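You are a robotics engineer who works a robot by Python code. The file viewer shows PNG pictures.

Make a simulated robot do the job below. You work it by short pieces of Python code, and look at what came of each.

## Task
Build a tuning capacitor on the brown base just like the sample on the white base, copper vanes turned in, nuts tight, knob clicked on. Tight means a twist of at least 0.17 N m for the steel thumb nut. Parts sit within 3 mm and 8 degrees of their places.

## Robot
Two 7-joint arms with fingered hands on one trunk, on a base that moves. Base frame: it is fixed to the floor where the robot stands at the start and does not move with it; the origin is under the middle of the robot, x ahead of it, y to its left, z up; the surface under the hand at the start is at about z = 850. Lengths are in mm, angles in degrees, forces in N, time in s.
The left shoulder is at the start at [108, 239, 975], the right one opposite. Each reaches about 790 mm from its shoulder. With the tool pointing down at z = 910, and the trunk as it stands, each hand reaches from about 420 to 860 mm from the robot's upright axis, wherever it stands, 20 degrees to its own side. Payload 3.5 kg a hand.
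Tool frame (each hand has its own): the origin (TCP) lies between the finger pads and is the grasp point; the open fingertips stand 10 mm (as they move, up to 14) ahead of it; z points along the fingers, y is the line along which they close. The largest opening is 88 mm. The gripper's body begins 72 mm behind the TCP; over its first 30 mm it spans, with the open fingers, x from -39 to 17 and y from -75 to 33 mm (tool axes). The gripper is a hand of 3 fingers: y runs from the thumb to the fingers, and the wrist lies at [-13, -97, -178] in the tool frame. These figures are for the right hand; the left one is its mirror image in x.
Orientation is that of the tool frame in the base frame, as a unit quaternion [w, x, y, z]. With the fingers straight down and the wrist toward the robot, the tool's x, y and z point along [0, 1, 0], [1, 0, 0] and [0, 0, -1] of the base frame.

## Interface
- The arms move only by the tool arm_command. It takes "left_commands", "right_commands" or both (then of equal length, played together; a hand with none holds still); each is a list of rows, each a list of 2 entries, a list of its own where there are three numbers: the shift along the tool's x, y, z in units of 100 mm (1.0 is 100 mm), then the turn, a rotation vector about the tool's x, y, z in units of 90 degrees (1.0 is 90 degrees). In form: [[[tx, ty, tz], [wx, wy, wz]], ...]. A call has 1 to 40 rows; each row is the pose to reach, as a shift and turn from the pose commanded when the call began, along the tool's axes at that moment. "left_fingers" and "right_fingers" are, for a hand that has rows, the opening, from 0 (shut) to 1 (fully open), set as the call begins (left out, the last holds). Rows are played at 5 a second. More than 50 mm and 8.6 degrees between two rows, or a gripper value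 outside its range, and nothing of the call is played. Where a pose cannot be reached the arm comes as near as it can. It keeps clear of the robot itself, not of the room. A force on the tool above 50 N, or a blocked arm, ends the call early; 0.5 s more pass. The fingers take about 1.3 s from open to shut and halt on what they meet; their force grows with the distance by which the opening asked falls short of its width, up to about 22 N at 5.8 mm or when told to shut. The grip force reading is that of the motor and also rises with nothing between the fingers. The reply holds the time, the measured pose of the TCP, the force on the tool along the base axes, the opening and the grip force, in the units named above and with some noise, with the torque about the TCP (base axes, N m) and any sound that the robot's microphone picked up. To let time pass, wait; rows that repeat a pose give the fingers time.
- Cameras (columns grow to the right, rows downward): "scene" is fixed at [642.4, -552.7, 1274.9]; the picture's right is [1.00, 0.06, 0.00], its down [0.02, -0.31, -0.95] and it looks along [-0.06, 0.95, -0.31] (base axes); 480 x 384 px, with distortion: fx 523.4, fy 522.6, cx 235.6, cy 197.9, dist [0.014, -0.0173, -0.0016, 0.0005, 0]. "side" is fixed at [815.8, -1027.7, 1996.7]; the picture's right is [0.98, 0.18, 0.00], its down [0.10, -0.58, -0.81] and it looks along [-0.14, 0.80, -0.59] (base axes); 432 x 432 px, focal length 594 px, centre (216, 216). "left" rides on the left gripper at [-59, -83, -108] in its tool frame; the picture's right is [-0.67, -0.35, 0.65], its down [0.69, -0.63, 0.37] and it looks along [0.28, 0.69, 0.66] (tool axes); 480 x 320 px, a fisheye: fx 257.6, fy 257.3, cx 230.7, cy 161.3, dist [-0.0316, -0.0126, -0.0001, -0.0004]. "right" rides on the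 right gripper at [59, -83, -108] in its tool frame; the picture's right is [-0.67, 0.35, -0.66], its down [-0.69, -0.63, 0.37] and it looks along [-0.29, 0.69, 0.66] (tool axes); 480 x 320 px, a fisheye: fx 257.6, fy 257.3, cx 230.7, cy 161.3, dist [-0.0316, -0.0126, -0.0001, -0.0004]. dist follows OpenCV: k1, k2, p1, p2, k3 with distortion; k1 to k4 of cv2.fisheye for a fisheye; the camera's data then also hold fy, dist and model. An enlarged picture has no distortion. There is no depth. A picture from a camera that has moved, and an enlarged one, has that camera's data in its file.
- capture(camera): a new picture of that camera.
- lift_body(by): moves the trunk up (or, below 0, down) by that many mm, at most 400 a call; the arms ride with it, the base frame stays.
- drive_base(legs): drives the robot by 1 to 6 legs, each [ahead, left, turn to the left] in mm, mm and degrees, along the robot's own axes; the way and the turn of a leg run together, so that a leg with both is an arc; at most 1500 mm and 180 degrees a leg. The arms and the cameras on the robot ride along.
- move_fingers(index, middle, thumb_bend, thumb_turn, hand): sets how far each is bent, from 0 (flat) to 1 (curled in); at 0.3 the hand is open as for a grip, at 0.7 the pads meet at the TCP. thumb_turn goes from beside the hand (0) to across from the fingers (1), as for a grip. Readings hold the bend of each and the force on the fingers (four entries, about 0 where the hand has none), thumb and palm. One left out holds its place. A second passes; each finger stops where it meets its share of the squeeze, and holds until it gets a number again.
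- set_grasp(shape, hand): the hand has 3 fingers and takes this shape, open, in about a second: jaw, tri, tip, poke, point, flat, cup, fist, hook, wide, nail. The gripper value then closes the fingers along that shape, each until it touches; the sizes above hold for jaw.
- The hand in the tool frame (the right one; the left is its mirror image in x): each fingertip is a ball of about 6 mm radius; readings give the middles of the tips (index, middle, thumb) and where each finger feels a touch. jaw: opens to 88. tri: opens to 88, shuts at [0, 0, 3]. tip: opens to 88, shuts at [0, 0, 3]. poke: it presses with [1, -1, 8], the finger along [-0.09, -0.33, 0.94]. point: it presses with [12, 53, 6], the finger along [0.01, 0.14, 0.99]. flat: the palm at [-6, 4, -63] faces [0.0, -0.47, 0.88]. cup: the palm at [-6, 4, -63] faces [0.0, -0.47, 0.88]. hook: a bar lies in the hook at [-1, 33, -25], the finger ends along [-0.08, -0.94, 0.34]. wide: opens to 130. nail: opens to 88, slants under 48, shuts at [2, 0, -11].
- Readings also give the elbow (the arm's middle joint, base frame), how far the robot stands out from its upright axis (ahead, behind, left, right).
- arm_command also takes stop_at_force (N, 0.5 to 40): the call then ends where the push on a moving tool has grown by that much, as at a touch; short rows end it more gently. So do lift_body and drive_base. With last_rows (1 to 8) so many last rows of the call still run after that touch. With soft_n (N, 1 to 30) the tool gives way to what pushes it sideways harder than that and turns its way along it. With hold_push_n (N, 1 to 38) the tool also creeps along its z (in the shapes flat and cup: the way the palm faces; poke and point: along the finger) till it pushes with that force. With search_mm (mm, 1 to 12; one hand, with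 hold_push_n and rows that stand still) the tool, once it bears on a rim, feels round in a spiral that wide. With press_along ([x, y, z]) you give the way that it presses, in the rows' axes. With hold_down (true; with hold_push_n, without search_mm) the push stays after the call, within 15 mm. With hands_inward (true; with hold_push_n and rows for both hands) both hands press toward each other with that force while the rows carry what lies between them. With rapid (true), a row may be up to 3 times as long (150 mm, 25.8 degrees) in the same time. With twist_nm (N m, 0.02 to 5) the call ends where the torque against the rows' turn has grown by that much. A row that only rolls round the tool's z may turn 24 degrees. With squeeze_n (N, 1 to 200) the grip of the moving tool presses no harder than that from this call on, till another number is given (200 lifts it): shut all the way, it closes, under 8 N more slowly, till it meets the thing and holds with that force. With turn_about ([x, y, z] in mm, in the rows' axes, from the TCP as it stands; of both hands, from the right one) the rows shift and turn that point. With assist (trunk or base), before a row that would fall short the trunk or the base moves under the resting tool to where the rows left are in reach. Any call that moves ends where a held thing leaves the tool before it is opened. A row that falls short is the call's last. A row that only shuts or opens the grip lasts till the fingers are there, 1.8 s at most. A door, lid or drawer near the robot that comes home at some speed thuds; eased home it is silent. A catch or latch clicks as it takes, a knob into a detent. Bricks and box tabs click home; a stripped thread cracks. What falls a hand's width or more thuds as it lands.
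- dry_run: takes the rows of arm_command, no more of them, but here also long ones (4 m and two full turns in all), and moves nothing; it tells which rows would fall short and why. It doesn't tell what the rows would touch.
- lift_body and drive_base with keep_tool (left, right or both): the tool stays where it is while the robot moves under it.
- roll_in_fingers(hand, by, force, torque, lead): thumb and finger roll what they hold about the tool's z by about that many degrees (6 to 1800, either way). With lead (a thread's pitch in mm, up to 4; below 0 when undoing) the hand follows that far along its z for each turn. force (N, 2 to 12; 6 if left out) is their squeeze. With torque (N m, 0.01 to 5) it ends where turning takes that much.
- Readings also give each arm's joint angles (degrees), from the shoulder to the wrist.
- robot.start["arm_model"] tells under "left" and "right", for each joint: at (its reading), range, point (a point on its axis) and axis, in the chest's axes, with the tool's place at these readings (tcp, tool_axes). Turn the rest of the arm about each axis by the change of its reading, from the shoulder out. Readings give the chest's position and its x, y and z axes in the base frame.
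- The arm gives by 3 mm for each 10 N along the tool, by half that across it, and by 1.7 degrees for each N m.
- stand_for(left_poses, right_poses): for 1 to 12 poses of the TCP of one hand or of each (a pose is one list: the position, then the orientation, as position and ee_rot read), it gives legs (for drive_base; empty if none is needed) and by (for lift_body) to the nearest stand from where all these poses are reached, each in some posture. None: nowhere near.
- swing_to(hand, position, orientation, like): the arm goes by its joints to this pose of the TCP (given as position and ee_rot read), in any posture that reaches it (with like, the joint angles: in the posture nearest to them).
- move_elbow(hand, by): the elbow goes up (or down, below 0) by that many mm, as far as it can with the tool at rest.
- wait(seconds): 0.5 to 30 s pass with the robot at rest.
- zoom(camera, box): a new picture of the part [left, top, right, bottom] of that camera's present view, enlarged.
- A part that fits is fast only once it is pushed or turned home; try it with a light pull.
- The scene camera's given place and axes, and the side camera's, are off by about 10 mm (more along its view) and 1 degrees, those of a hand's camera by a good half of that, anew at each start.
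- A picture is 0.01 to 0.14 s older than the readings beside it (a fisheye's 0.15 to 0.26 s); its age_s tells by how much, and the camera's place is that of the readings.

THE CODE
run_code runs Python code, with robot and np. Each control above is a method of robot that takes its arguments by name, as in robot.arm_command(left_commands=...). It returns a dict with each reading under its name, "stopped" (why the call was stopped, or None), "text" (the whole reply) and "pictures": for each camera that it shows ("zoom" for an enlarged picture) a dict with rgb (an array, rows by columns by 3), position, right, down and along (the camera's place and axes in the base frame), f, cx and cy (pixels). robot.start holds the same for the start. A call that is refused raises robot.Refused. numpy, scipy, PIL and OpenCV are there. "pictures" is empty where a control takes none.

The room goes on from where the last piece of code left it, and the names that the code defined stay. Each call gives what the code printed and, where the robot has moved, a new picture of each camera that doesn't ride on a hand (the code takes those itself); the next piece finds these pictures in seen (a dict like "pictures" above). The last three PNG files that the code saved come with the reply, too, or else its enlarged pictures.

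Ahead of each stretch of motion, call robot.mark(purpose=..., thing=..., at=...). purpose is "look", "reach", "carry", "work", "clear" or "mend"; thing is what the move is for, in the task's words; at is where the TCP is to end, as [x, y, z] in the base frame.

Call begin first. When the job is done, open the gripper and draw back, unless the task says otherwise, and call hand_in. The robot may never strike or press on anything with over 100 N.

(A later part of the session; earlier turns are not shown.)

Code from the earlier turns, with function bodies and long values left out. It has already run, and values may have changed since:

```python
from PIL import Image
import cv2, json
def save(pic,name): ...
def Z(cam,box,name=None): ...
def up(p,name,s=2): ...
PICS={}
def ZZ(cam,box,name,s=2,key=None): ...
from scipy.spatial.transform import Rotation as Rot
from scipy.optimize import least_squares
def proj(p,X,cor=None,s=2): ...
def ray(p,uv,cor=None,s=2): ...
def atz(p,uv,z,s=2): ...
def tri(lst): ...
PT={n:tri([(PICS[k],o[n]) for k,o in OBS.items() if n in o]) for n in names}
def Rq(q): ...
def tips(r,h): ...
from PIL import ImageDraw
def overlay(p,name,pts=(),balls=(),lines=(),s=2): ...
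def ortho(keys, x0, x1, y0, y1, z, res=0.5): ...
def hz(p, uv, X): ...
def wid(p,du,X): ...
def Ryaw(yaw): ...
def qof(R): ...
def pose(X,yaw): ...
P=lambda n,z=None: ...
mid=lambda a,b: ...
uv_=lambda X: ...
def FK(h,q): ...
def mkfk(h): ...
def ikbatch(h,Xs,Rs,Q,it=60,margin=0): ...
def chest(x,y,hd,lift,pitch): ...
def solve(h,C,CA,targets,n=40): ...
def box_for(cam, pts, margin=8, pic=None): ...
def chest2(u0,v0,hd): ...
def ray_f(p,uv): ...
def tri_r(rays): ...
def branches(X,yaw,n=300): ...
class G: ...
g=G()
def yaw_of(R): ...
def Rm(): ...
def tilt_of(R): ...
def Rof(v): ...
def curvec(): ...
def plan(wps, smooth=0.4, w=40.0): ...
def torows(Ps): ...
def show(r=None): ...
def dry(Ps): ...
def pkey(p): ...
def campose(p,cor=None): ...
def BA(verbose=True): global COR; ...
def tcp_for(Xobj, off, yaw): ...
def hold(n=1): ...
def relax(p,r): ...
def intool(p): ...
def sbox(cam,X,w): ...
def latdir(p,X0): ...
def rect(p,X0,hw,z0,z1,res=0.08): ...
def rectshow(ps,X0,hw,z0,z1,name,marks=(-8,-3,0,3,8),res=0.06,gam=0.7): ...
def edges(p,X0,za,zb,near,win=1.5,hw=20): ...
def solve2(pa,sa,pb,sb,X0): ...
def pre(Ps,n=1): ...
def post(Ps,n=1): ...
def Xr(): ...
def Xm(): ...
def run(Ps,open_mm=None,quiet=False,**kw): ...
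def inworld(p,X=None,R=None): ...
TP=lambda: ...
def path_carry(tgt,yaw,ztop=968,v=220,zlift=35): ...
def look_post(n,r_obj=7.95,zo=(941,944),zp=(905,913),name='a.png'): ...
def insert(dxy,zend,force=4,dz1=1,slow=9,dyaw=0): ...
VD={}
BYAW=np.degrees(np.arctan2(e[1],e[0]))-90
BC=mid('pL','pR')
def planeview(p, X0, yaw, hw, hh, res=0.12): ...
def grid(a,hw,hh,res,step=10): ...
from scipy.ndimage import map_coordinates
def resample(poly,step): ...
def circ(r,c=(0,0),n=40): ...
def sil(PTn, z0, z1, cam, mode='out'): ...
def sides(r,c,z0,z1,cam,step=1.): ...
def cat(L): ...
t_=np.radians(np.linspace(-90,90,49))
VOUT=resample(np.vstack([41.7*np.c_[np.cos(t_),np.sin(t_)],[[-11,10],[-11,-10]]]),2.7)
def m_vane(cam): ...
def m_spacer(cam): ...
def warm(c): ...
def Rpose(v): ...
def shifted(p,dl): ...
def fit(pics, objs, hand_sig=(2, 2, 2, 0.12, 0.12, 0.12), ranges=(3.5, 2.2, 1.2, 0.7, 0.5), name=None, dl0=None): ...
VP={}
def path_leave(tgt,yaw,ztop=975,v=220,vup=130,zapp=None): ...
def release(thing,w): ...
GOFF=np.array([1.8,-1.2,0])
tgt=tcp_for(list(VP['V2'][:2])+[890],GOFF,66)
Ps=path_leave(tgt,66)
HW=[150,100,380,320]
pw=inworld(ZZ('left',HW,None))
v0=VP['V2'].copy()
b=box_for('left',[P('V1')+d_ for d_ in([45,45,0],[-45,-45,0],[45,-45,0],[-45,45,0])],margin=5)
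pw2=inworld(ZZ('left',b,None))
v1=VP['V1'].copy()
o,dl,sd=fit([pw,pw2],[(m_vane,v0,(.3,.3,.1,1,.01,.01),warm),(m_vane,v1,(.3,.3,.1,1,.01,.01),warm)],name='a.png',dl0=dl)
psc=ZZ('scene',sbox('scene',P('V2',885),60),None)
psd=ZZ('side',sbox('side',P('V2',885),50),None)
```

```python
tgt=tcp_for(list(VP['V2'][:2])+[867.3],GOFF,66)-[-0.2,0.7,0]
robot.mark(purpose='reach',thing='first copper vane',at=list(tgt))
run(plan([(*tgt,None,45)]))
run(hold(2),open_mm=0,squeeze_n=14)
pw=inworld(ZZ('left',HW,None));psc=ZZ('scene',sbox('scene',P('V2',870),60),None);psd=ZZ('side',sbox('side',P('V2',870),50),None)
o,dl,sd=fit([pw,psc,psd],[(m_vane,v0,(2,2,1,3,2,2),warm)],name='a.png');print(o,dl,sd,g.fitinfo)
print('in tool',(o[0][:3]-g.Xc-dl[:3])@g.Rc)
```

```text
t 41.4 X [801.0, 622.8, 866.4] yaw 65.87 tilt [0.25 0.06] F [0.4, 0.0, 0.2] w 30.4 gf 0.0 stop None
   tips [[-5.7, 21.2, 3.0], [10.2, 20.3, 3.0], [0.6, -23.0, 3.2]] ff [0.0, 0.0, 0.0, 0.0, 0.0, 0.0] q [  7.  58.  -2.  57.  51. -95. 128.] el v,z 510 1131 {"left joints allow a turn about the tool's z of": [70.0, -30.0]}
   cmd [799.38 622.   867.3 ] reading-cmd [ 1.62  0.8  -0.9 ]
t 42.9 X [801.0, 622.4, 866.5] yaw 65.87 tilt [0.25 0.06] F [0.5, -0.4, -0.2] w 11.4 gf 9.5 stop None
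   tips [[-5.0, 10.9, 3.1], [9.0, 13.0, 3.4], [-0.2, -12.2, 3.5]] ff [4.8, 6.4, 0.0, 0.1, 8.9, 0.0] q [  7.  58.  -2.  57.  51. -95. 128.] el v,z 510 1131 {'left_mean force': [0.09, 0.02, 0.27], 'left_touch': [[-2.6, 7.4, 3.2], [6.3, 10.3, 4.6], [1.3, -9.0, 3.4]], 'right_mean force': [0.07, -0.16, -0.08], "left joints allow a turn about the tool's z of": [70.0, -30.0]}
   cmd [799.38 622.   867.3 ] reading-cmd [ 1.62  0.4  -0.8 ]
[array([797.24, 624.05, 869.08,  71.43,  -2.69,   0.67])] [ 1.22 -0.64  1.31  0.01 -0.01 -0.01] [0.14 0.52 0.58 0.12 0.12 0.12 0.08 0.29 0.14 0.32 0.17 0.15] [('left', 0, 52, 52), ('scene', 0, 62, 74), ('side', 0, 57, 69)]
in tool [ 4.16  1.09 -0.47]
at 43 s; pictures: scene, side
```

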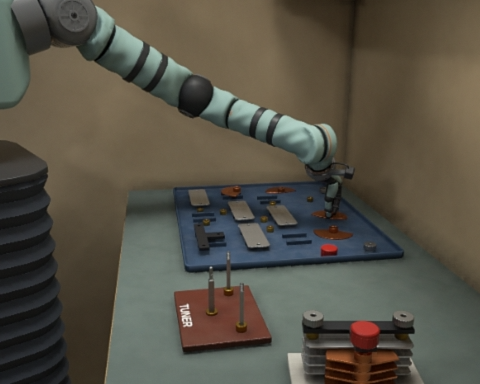

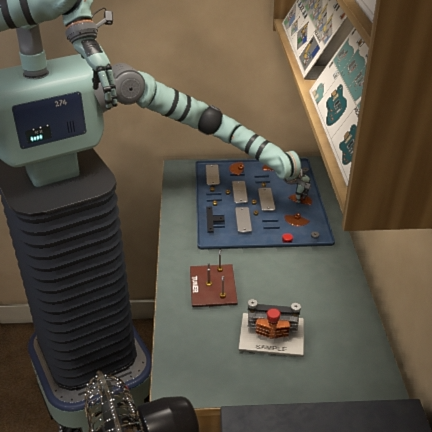

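```python
BIAS=np.array([0,1.5,0])
yaw=66+BYAW-72.3
tgt=tcp_for(P('sh',953),(3.6,0.6,0),yaw)-BIAS
robot.mark(purpose='carry',thing='first copper vane',at=list(tgt[:2])+[879])
Ps=path_carry(tgt,yaw,ztop=975);print(dry(Ps))
run(Ps)
# model of the base: origin between the post tops
ZB=862.6-936.3
def sq(h,c=(0,0)): return resample([[c[0]+h,c[1]-h],[c[0]+h,c[1]+h],[c[0]-h,c[1]+h],[c[0]-h,c[1]-h]],1)
def sqsides(h,c,z0,z1,cam,step=1.5):
    K=np.array(c)+h*np.array([[1,1],[1,-1],[-1,1],[-1,-1]]);w=np.array(c)-cam[:2];w/=np.linalg.norm(w);e=np.array([-w[1],w[0]])
    a=((K-cam[:2])@e)/((K-cam[:2])@w);zs=np.arange(z0,z1,step);out=[]
    for i,s in((a.argmin(),-1),(a.argmax(),1)): out.append((np.c_[np.tile(K[i],(len(zs),1)),zs],np.tile([0,0,1.],(len(zs),1)),np.tile([s*e[0],s*e[1],0],(len(zs),1))))
    return cat(out)
g.zlo=874
def m_base(cam):
    z0=g.zlo-936.3
    return cat([sides(2.93,(0,53.8),z0,-2,cam,2),sides(2.93,(0,-53.8),z0,-2,cam,2),sqsides(3.92,(-34.93,0),min(z0,-24),-21,cam),sides(2.5,(-34.93,0),-16,-1,cam,2),
       sil(circ(2.93,(0,53.8),16),0,-1.1,cam,'far'),sil(circ(2.93,(0,-53.8),16),0,-1.1,cam,'far')])
BP=np.array(list(BC)+[BYAW,0,0])
def shots(X,w=80,hb=None):
    return [inworld(ZZ('left',hb or HW,None)),ZZ('scene',sbox('scene',X,w),None),ZZ('side',sbox('side',X,int(w*0.75)),None)]
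pics=shots(P('sh',925))
vv=np.array(list(g.Xc+g.Rc@[3.6,0.6,-0.4]+BIAS)+[BYAW,0,0])
o,dl,sd=fit(pics,[(m_vane,vv,(3,3,2,4,4,4),warm),(m_base,BP,(.1,.1,.1,.1,.01,.01),None)],name='a.png',dl0=BIAS);print(o,dl,sd[:12],g.fitinfo)
rectshow([pics[1],pics[2],pics[0]],PT['sh'],14,905,962,'b.png',marks=(-10,-4,0,4,10),res=0.07)
```

```text
every row is in reach
left fingertips at the last pose, as now bent (base frame): [[584.0, 159.0, 949.0], [585.0, 173.0, 948.0], [561.0, 161.0, 949.0]]
t 47.0 X [572.7, 162.4, 952.6] yaw 7.70 tilt [ 0.18 -0.31] F [-0.5, -0.5, -0.6] w 10.4 gf 14.1 stop None
   tips [[-5.6, 9.2, 2.9], [10.2, 12.3, 3.7], [0.0, -12.4, 1.5]] ff [5.6, 8.0, 0.0, 0.0, 13.2, 0.1] q [  34.   33.  -36.   98.   62. -139.  146.] el v,z 333 1089 {'left_touch': [[-3.1, 6.8, 3.1], [7.6, 10.3, 4.1], [1.5, -8.1, 2.8]], "left joints allow a turn about the tool's z of": [330.0, -20.0]}
   cmd [573.26 162.05 953.  ] reading-cmd [-0.56  0.35 -0.4 ]
[array([572.44, 168.91, 951.55,  13.84,  -4.07,   2.01]), array([607.23, 175.69, 936.26,  14.04,   0.  ,  -0.  ])] [-1.32  1.15 -0.13  0.01 -0.01 -0.05] [0.19 0.16 0.32 0.1  0.11 0.09 0.08 0.18 0.12 0.27 0.11 0.17] [('left', 0, 45, 53), ('left', 1, 136, 145), ('scene', 0, 49, 56), ('scene', 1, 128, 135), ('side', 0, 58, 66), ('side', 1, 128, 147)]
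at 47 s; pictures: scene, side, b.png
```

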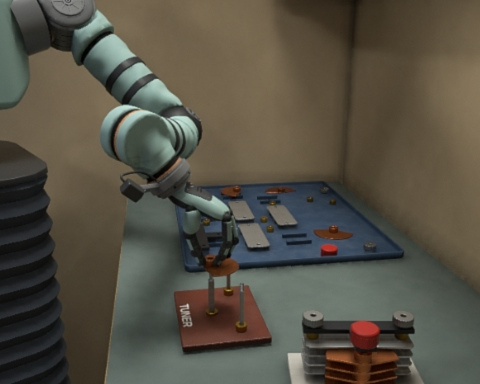

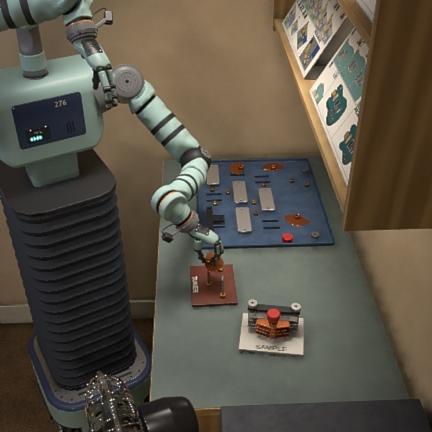

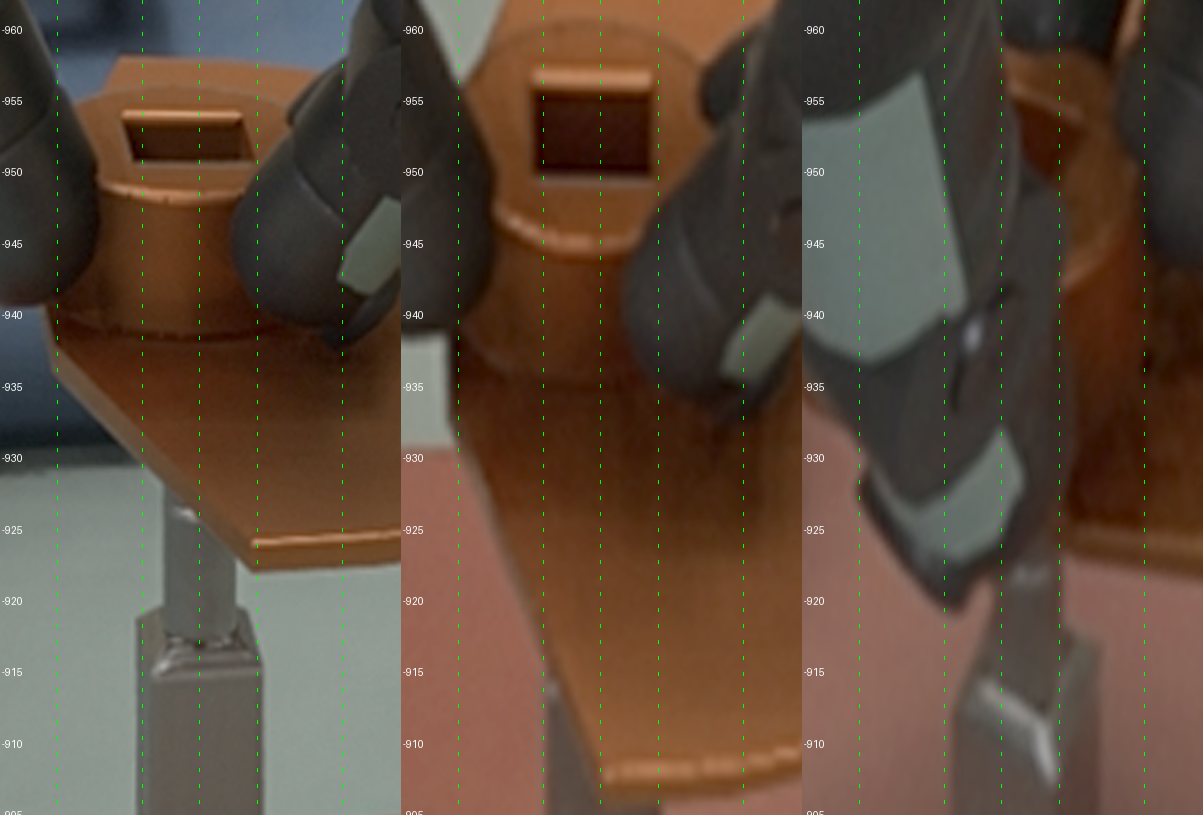

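```python
def shrink(name,W=1900):
    im=Image.open(name)
    if im.width>W: im.resize((W,int(im.height*W/im.width)),Image.LANCZOS).save(name)
def m_vane(cam):   # with the upper rim of the near edge too
    P_,T_=VOUT
    return cat([sil(VOUT,-11.8,-10.15,cam),sil(circ(9.9),0,-0.3,cam,'far'),sides(9.9,(0,0),-9,-1.5,cam)])
for n,ks in(('V1',('sdD','scD')),('V2',('sdD','scD')),('V3',('sdC','scC'))):
    o_,_,_=fit([PICS[k] for k in ks],[(m_vane,VP[n],(2,2,1,3,3,3),warm)],ranges=(1.2,.7,.5));print(n,o_[0])
o,dl,sd=fit(pics,[(m_vane,o[0],(3,3,2,4,4,4),warm),(m_base,BP,(.1,.1,.1,.1,.01,.01),None)],name='a.png',dl0=dl,ranges=(1.2,.7,.5));print(o,dl,sd[:12],g.fitinfo);shrink('a.png')
```

```text
V1 [ 796.11  526.74  867.66 -103.36   -0.28   -0.03]
V2 [797.03 622.36 868.35  73.87  -1.41  -0.02]
V3 [691.75 813.68 867.88 104.91  -0.86  -0.01]
[array([572.57, 168.9 , 951.56,  13.12,  -3.86,   2.13]), array([607.23, 175.69, 936.26,  14.04,   0.  ,  -0.  ])] [-1.35  1.1  -0.31  0.01 -0.   -0.03] [0.19 0.16 0.31 0.1  0.11 0.09 0.08 0.17 0.11 0.2  0.1  0.17] [('left', 0, 42, 54), ('left', 1, 132, 141), ('scene', 0, 53, 56), ('scene', 1, 129, 135), ('side', 0, 58, 72), ('side', 1, 125, 146)]
at 47 s; pictures: a.png
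```

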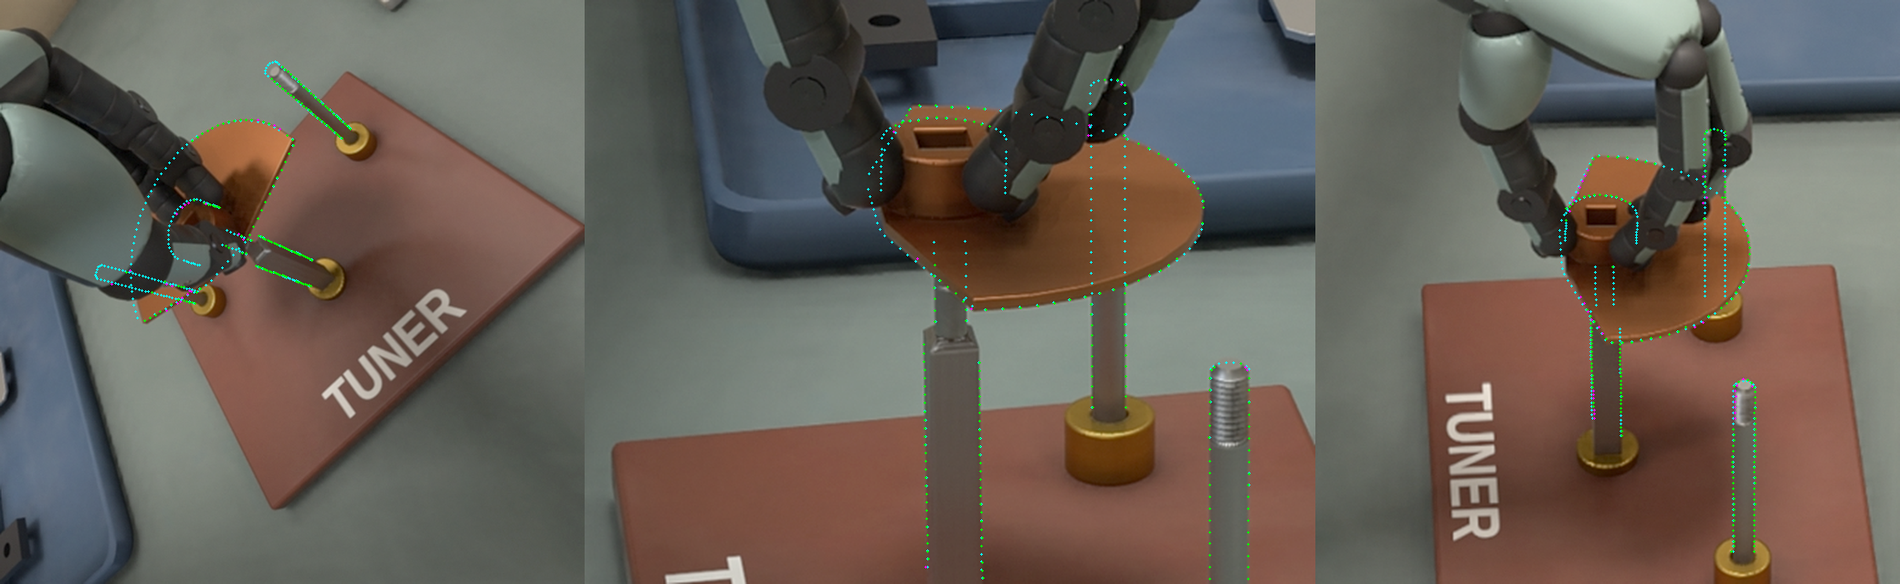

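```python
def corrected(obj,des,dl):
    # commanded hand pose that takes the held thing from pose obj to pose des
    D=Rpose(des)@Rpose(obj).T;Xa=g.Xc+dl[:3];Xn=np.array(des[:3])+D@(Xa-obj[:3])-dl[:3];Rn=D@g.Rc
    y0=yaw_of(g.Rc);yw=y0+(yaw_of(Rn)-y0+180)%360-180
    v=np.array(list(Xn)+[yw]+list(tilt_of(Rn)));return v
def insert2(v,drop,force=4,slow=9,dz1=0.7):
    Ps=plan([(v[0],v[1],v[2]-dz1,v[3],10,v[4:6]),(v[0],v[1],v[2]-slow,None,14),(v[0],v[1],v[2]-drop,None,25)],smooth=0.2,w=15)
    r=robot.arm_command(left_commands=torows(Ps),stop_at_force=force);g.r=r;g.log.append(r['text']);g.Rc=Rof(Ps[-1])
    if r['stopped'] is None: g.Xc=Ps[-1][:3].copy()
    else: g.Xc=np.array([v[0],v[1],Xr()[2]])
    show();print('   cmd',g.Xc,'wanted z',Ps[-1][2]);return r
ob=o[0].copy();ob[4]+=0.8;ob[3]=13.5
v=corrected(ob,list(PT['sh'][:2])+[ob[2],BYAW,0,0],dl);print(v,curvec())
robot.mark(purpose='carry',thing='first copper vane',at=[v[0],v[1],880.5])
insert2(v,ob[2]-879.3,force=4)
ZZ('scene',sbox('scene',P('sh',895),90),'a.png');ZZ('left',HW,'b.png');
```

```text
[574.09 160.3  952.67   8.18   3.08  -2.1 ] [573.26 162.05 953.     7.72   0.     0.  ]
t 51.0 X [574.8, 160.5, 880.2] yaw 8.21 tilt [ 3.08 -2.22] F [0.4, 0.7, -0.8] w 10.0 gf 14.0 stop None
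   tips [[-6.1, 8.0, 2.6], [8.5, 13.1, 4.2], [0.0, -12.4, 1.5]] ff [4.9, 10.0, 0.1, 0.0, 11.8, 0.0] q [  36.   32.  -46.   86.   51. -124.  143.] el v,z 322 1087 {'left_touch': [[-2.6, 6.2, 2.8], [7.7, 10.4, 4.1], [1.1, -7.9, 3.2]], "left joints allow a turn about the tool's z of": [90.0, -60.0]}
   cmd [574.09 160.3  880.41] wanted z 880.4059209199111
at 51 s; pictures: scene, side, a.png, b.png
```

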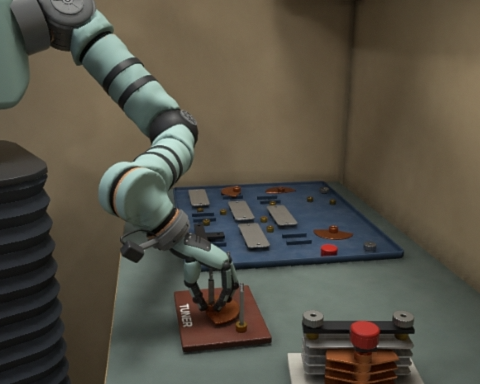

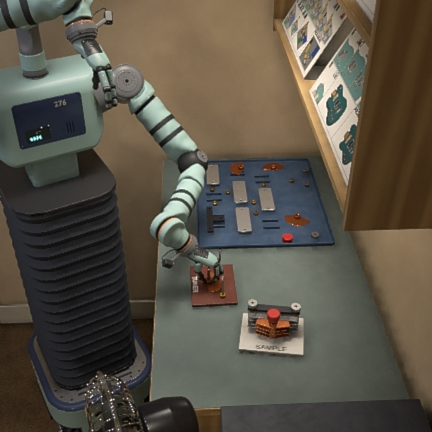

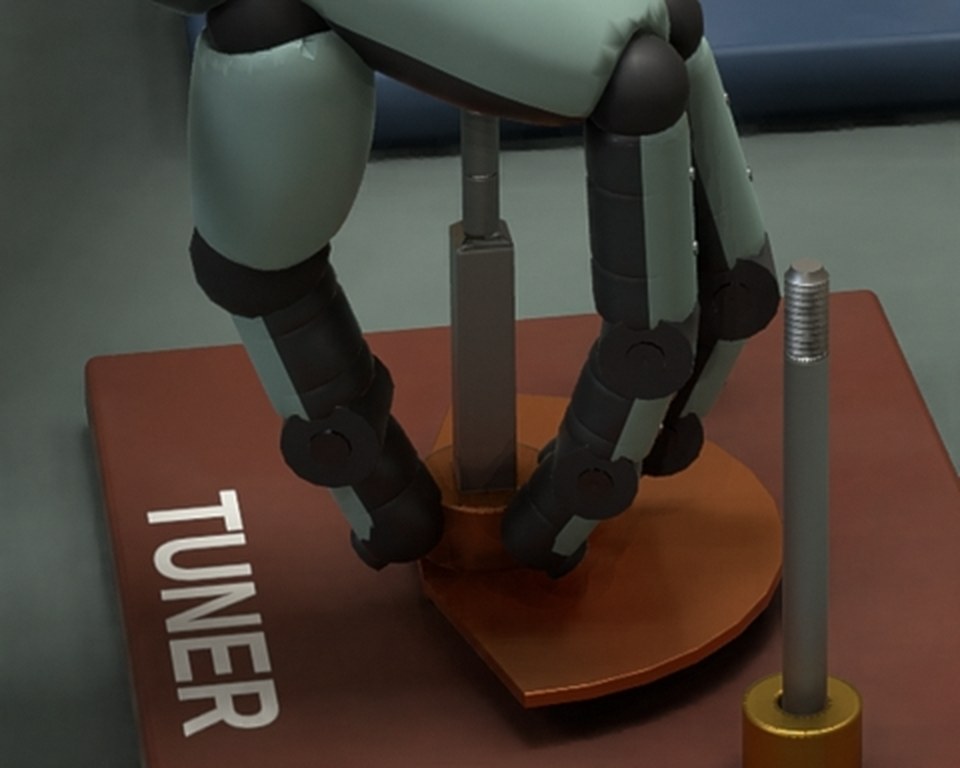

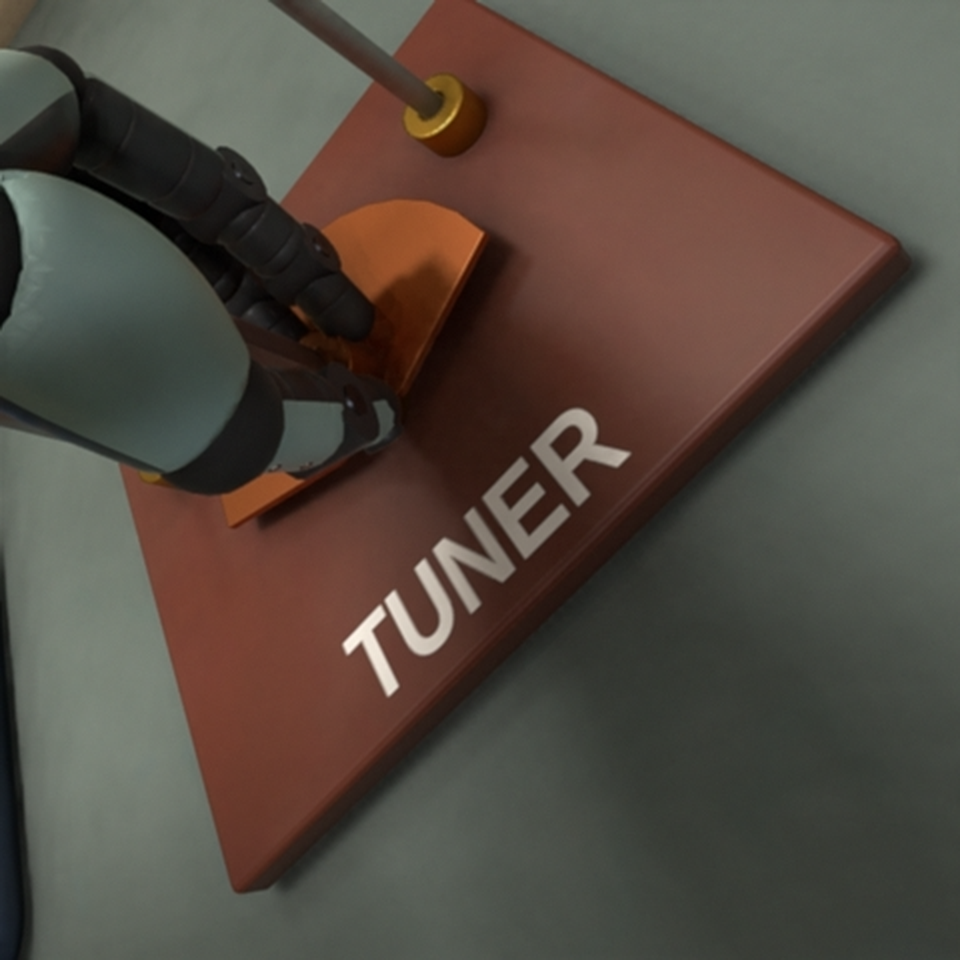

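```python
PC={i:mid('P%df'%i,'P%dn'%i) for i in range(1,5)}
PY={i:np.degrees(np.arctan2(*(PT['P%df'%i]-PT['P%dn'%i])[[1,0]]))-90 for i in range(1,5)};print(PC,PY)
ims=[]
for k in('l2','r2','lA','scA'):
    ims.append(grid(planeview(PICS[k],list(PC[1][:2])+[865],PY[1],75,38,0.2),75,38,0.2))
Image.fromarray(np.vstack([np.hstack(ims[:2]),np.hstack(ims[2:])])).save('a.png')
BrC=mid('Bf','Bn');ims=[]
for k in('l3','sdA','lA','scA'):
    ims.append(grid(planeview(PICS[k],list(BrC[:2])+[865],PY[1],75,50,0.2),75,50,0.2))
Image.fromarray(np.vstack([np.hstack(ims[:2]),np.hstack(ims[2:])])).save('b.png')
```

```text
{1: array([626.8 , 479.05, 866.85]), 2: array([592.85, 632.97, 866.85]), 3: array([687.04, 604.75, 866.86]), 4: array([481.93, 725.11, 866.85])} {1: np.float64(12.433949134774352), 2: np.float64(12.443474681158676), 3: np.float64(12.47215640851607), 4: np.float64(12.434454183686)}
at 51 s; pictures: a.png, b.png
```

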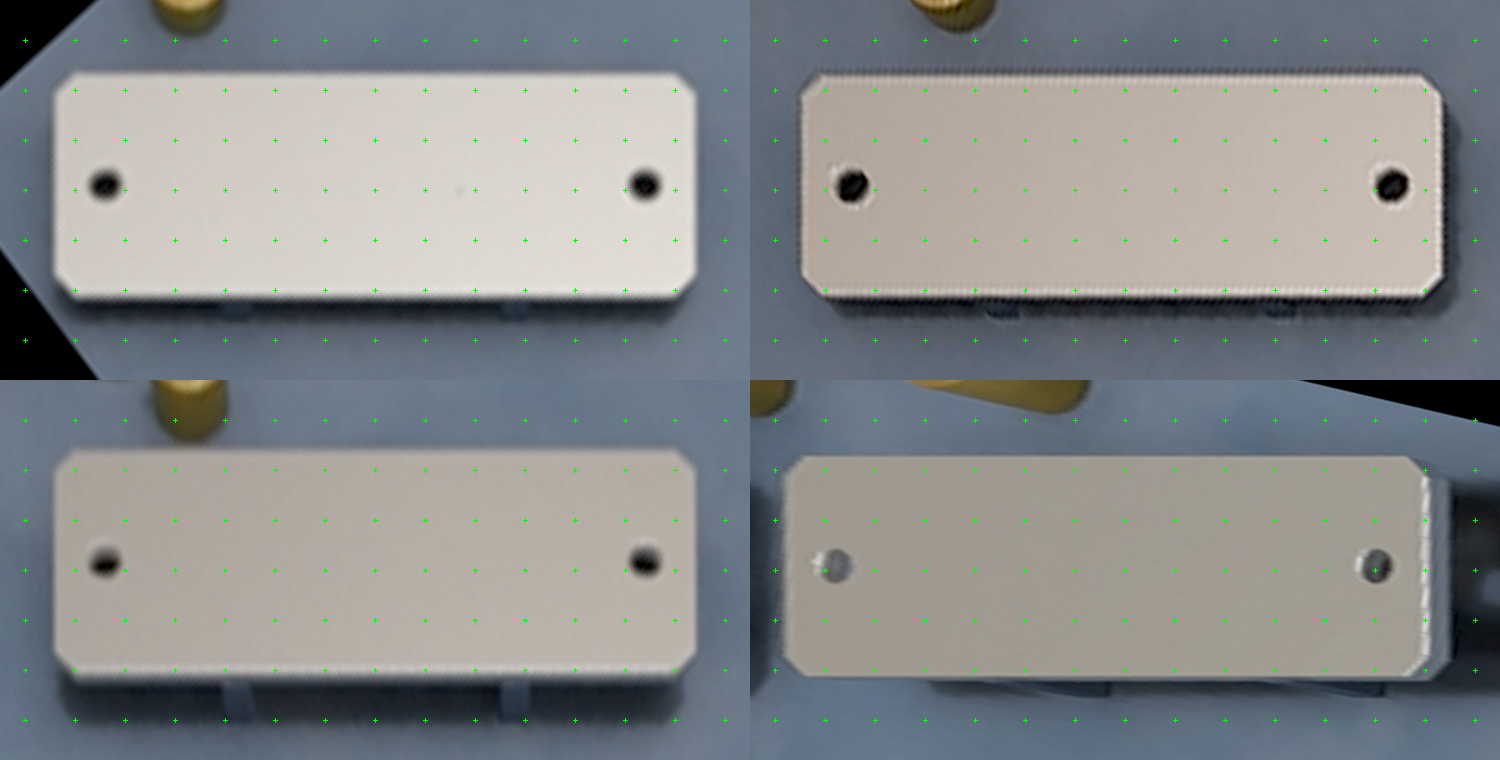

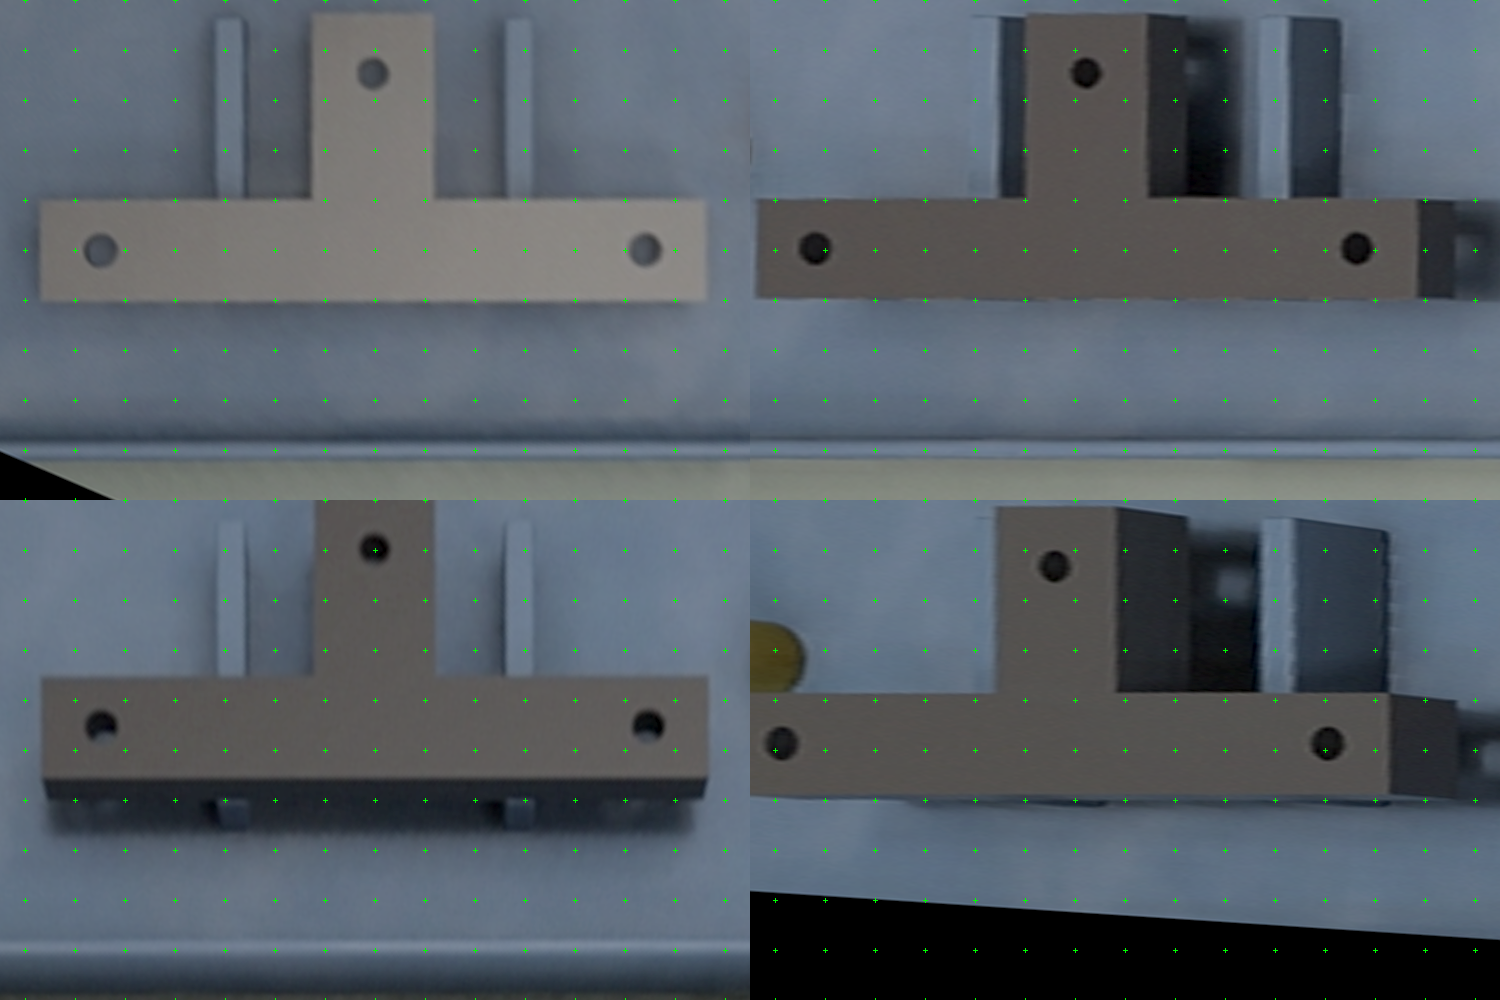

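```python
def path_leave(tgt,yaw,ztop=975,v=220,vup=130,zapp=None):
    X=Xm();zapp=zapp or tgt[2]+30
    d=np.array(tgt[:2])-X[:2];L=np.linalg.norm(d);e=d/L
    la=min(150,L*0.55);a=X[:2]+e*la;y0=yaw_of(g.Rc)
    return post(plan([(X[0],X[1],ztop,None,vup),(a[0],a[1],ztop,y0+(yaw-y0)*la/L,v,(0,0)),(tgt[0],tgt[1],zapp,yaw,v),(*tgt,yaw,80)]))
POUT=resample([[22,-60],[22,60],[18,64],[-18,64],[-22,60],[-22,-60],[-18,-64],[18,-64]],3)
def hole(r,c,z0,z1,cam):
    P_,T_=circ(r,c,14);N_=-np.stack([T_[:,1],-T_[:,0]],1);return np.c_[P_,np.full(14,z1)],np.c_[T_,np.zeros(14)],np.c_[N_,np.zeros(14)]
def m_plate(cam): return cat([sil(POUT,-1.85,-0.15,cam),hole(3.3,(0,53.8),-2,-0.2,cam),hole(3.3,(0,-53.8),-2,-0.2,cam)])
PP={}
for i,ks in((1,('sdA','scA')),(2,('sdB','scB')),(3,('sdC','scC')),(4,('sdB','scB'))):
    o,_,sd=fit([PICS[k] for k in ks],[(m_plate,list(PC[i])+[PY[i],0,0],(1,1,1,1,1,1),None)],ranges=(1.2,.7,.5));print(i,o[0],PC[i]);PP[i]=np.array(list(PC[i])+[PY[i],0,0])
POFF=np.array([20,-0.5,0])
release('first copper vane',31)
tgt=tcp_for(list(PC[1][:2])+[888],POFF,PY[1])
Ps=path_leave(tgt,PY[1]);print(len(Ps),dry(Ps))
robot.mark(purpose='reach',thing='first grey plate',at=list(tgt[:2])+[868.6])
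run(Ps,open_mm=56)
pw=inworld(ZZ('left',HW,None))
def m_sp(cam): return m_spacer(cam)
o,dl,sd=fit([pw],[(m_plate,PP[1],(.1,.1,.1,.1,.01,.01),None)],name='a.png');print(o,dl,sd[:6],g.fitinfo)
psc=ZZ('scene',sbox('scene',g.Xc-[0,0,10],60),None);overlay(psc,'b.png',balls=[(t+dl[:3],6) for t in TP()])
psc=ZZ('scene',sbox('scene',P('sh',890),90),None)
o,_,sd=fit([psc,ZZ('side',sbox('side',P('sh',890),60),None)],[(m_vane,list(P('sh',878.3))+[BYAW,0,0],(1,1,2,4,3,3),warm)],name='c.png');print(o)
```

```text
1 [626.94 479.05 866.64  12.45   0.17   0.09] [626.8  479.05 866.85]
2 [593.05 633.02 866.52  12.47   0.18   0.16] [592.85 632.97 866.85]
3 [687.18 605.03 866.49  12.48   0.18  -0.27] [687.04 604.75 866.86]
4 [482.04 725.18 866.51  12.45   0.19   0.15] [481.93 725.11 866.85]
16 every row is in reach
left fingertips at the last pose, as now bent (base frame): [[643.0, 456.0, 884.0], [645.0, 472.0, 883.0], [618.0, 457.0, 884.0]]
t 55.1 X [632.7, 460.9, 887.6] yaw 12.25 tilt [ 0.02 -0.16] F [0.1, -0.3, 0.2] w 53.9 gf 0.1 stop None
   tips [[-4.0, 34.1, 3.5], [9.2, 33.9, 4.0], [-0.2, -35.5, 1.6]] ff [0.0, 0.0, 0.0, 0.0, 0.0, 0.1] q [-15.  65. -14. 116.  43. -92. 125.] el v,z 601 1158 {"left joints allow a turn about the tool's z of": [340.0, -140.0]}
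   cmd [631.6  459.63 888.  ] reading-cmd [ 1.1   1.27 -0.4 ]
[array([626.8 , 479.05, 866.84,  12.46,  -0.  ,   0.  ])] [-0.52  0.89  4.53  0.03 -0.01 -0.03] [0.2  0.16 0.26 0.11 0.11 0.1 ] [('left', 0, 90, 112)]
[array([573.6 , 167.84, 879.18,  13.45,  -2.32,   2.18])]
at 55 s; pictures: scene, side, a.png, b.png, c.png
```

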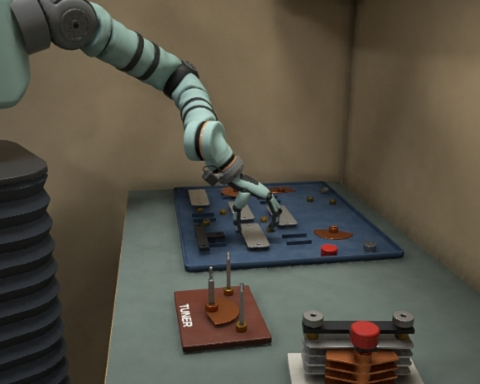

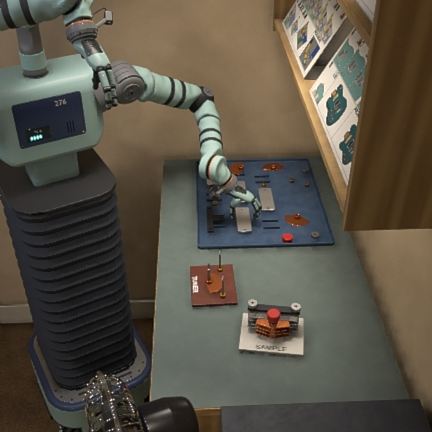

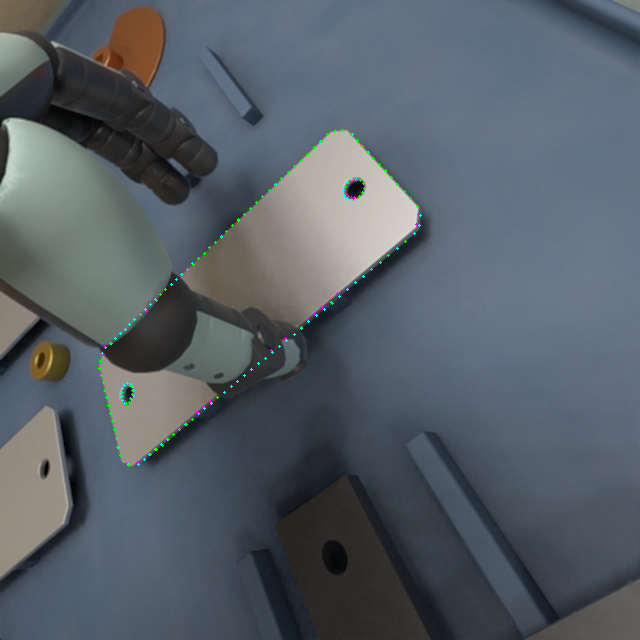

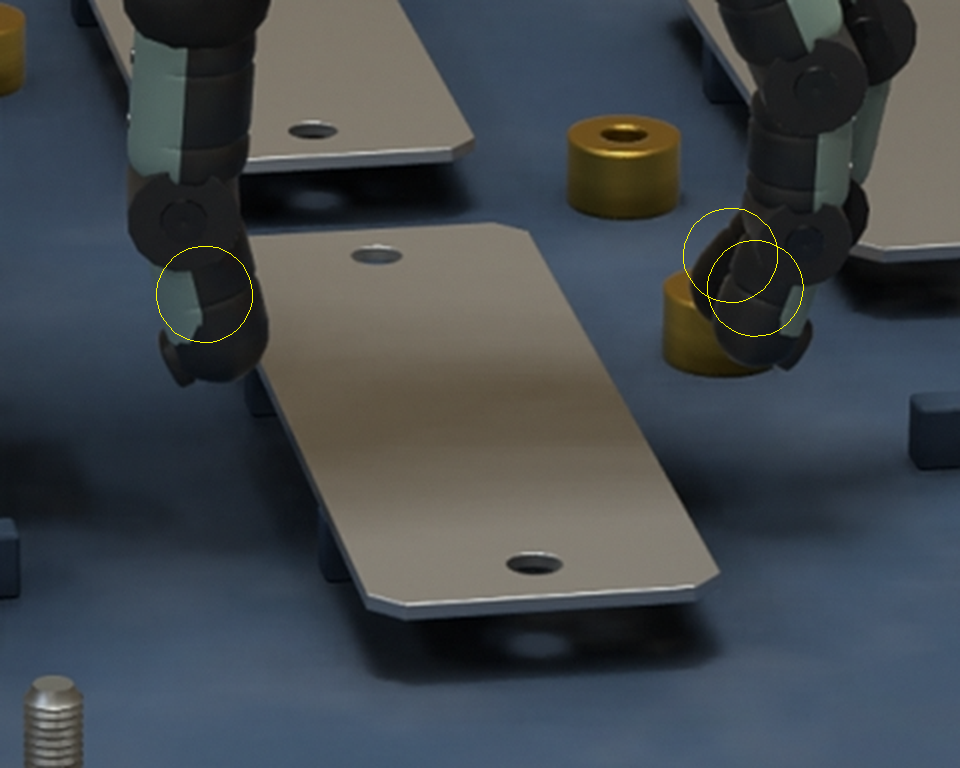

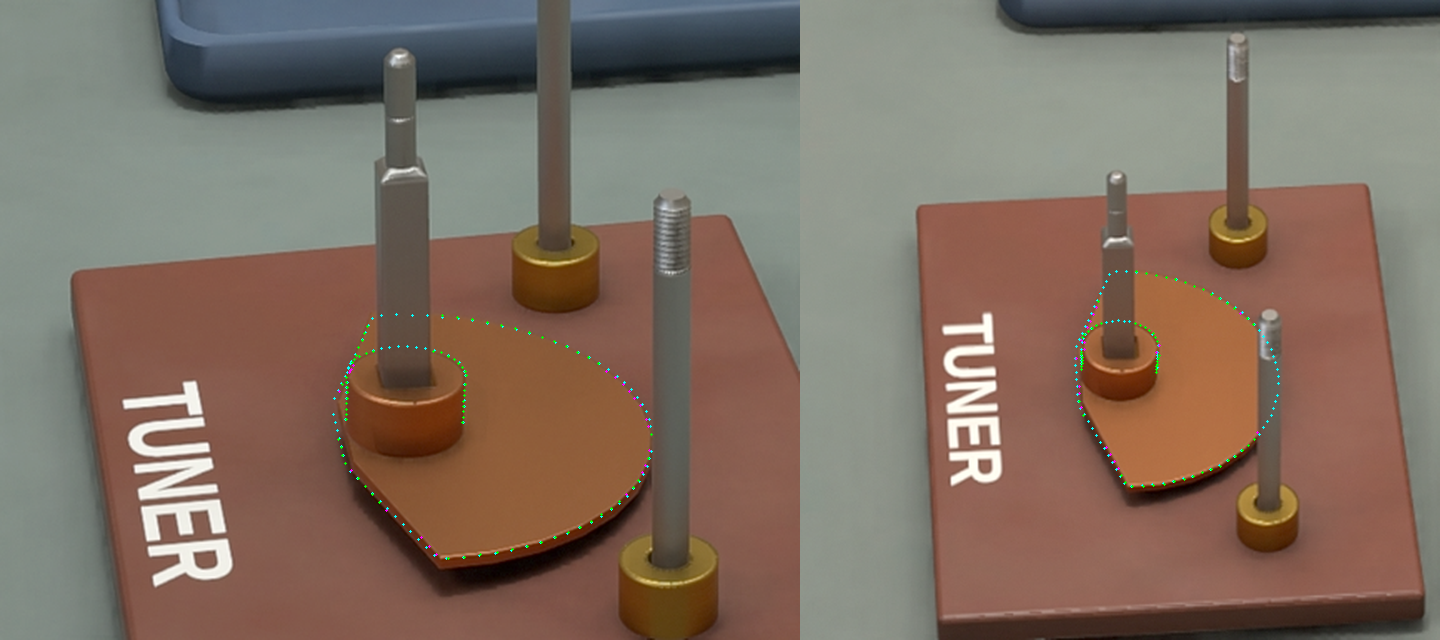

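```python
def post(Ps,n=2): return np.vstack([Ps]+[Ps[-1:]]*n)
tgt=tcp_for(list(PC[1][:2])+[868.7],POFF,PY[1])-[0.8,1.0,0]
robot.mark(purpose='reach',thing='first grey plate',at=list(tgt))
run(post(plan([(*tgt,None,45)])))
pw=inworld(ZZ('left',HW,None))
o,dl,sd=fit([pw],[(m_plate,PP[1],(.1,.1,.1,.1,.01,.01),None)],name='a.png');print(o,dl,sd[:6],g.fitinfo)
psc=ZZ('scene',sbox('scene',g.Xc-[0,0,3],60),None)
def edge_lines(v,z=-1): 
    R=Rpose(v);return [[v[:3]+R@[s*22,y,z] for y in(-60,60)] for s in(-1,1)]
overlay(psc,'b.png',balls=[(t+dl[:3],6) for t in TP()],lines=edge_lines(PP[1]))
```

```text
t 56.6 X [632.5, 458.6, 868.2] yaw 12.25 tilt [ 0.02 -0.16] F [0.3, -0.4, -0.7] w 53.9 gf 0.0 stop None
   tips [[-4.0, 34.1, 3.5], [9.2, 33.9, 4.0], [-0.2, -35.5, 1.6]] ff [0.0, 0.0, 0.1, 0.0, 0.1, 0.0] q [-14.  62. -16. 113.  40. -90. 124.] el v,z 594 1144 {'left_mean force': [0.11, 0.26, -0.35], 'right_mean force': [-0.09, 0.2, 0.03], "left joints allow a turn about the tool's z of": [340.0, -140.0]}
   cmd [630.8  458.63 868.7 ] reading-cmd [ 1.7  -0.03 -0.5 ]
[array([626.8 , 479.05, 866.85,  12.47,  -0.  ,  -0.  ])] [ 0.54  0.05  1.33  0.04  0.03 -0.06] [0.17 0.16 0.23 0.1  0.11 0.1 ] [('left', 0, 103, 109)]
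at 57 s; pictures: scene, side, a.png, b.png
```

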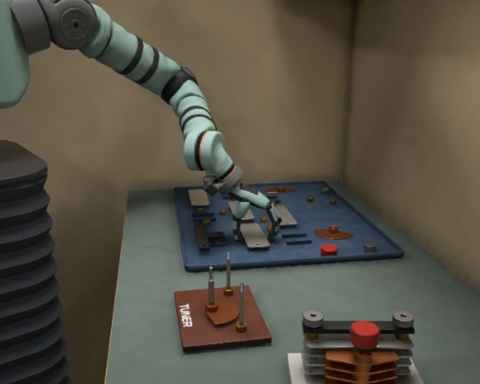

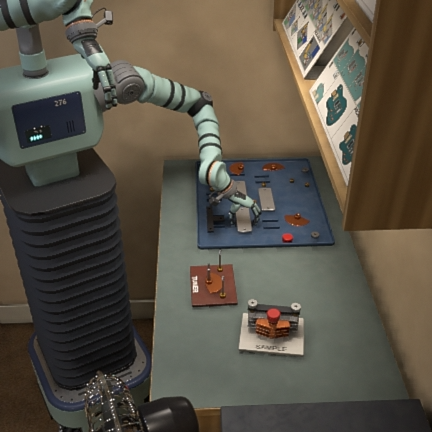

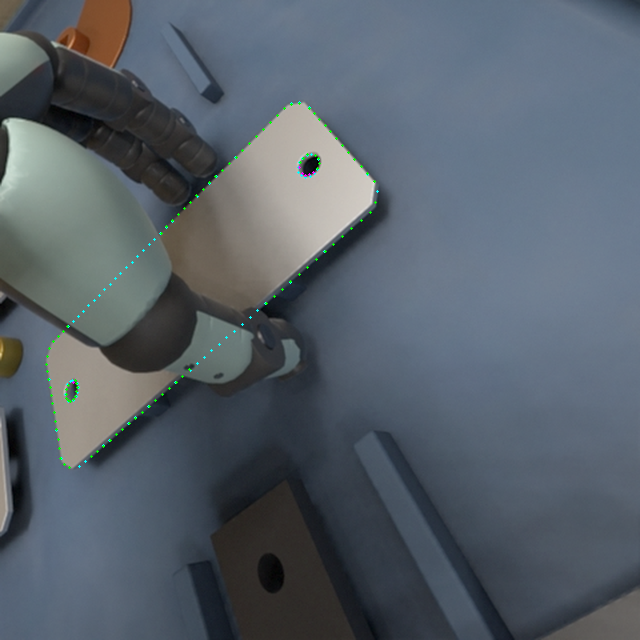

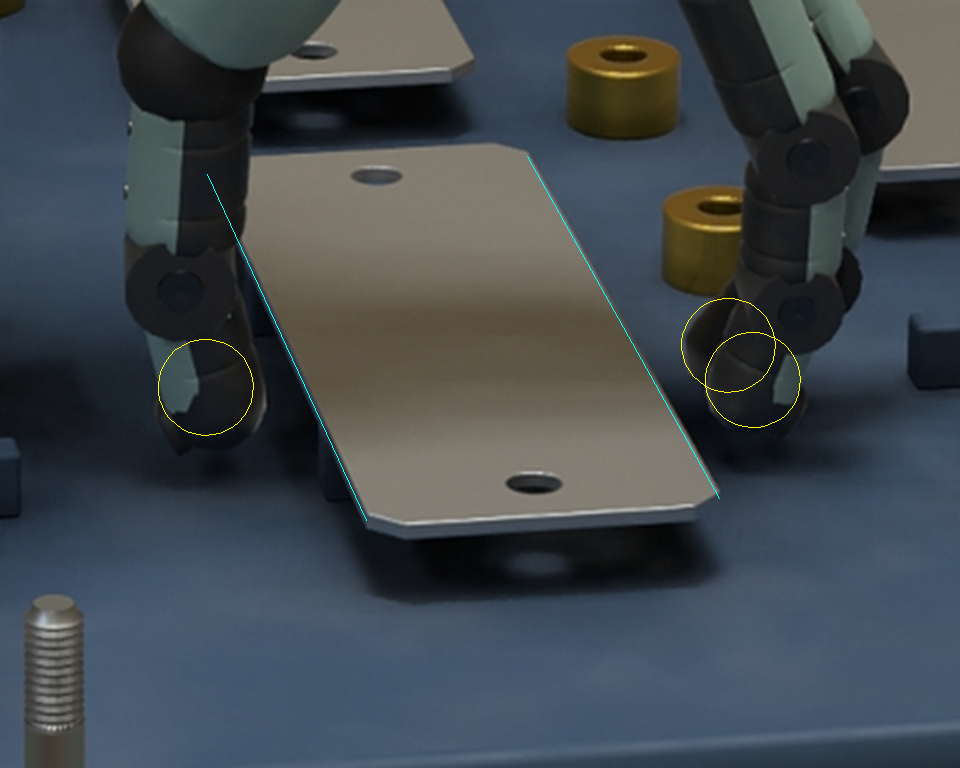

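```python
v=curvec();v[2]-=1.1
run(np.array([v,v,v]),open_mm=0,squeeze_n=14)
pics=shots(PC[1],w=80)
o,dl,sd=fit(pics,[(m_plate,PP[1],(2,2,1,2,2,2),None)],name='a.png');shrink('a.png');print(o,dl,sd[:12],g.fitinfo)
print('in tool',(o[0][:3]-g.Xc-dl[:3])@g.Rc)
```

```text
t 57.7 X [629.9, 459.5, 866.4] yaw 12.25 tilt [ 0.03 -0.32] F [2.8, 1.7, 0.3] w 38.2 gf 14.2 stop None
   tips [[-4.1, 24.4, 2.5], [8.7, 24.7, 2.3], [-0.8, -24.2, 1.3]] ff [3.7, 0.1, 0.1, 0.0, 2.0, 0.0] q [-14.  62. -16. 113.  40. -90. 124.] el v,z 593 1144 {'left_mean force': [0.62, 0.09, -0.13], 'left_touch': [[-4.6, 22.5, 1.9], None, [-3.8, -22.3, 1.5]], 'right_mean force': [-0.13, 0.23, 0.01], "left joints allow a turn about the tool's z of": [340.0, -140.0]}
   cmd [630.8  458.63 867.6 ] reading-cmd [-0.9   0.87 -1.2 ]
[array([626.95, 485.83, 864.64,  13.63,   0.43,  -0.56])] [ 0.93  6.69 -0.55 -0.06 -0.04  0.07] [0.18 0.42 0.27 0.1  0.11 0.09 0.07 0.41 0.2  0.09 0.09 0.22] [('left', 0, 104, 110), ('scene', 0, 102, 116), ('side', 0, 51, 102)]
in tool [21.07 -0.25  2.41]
at 58 s; pictures: scene, side, a.png
```

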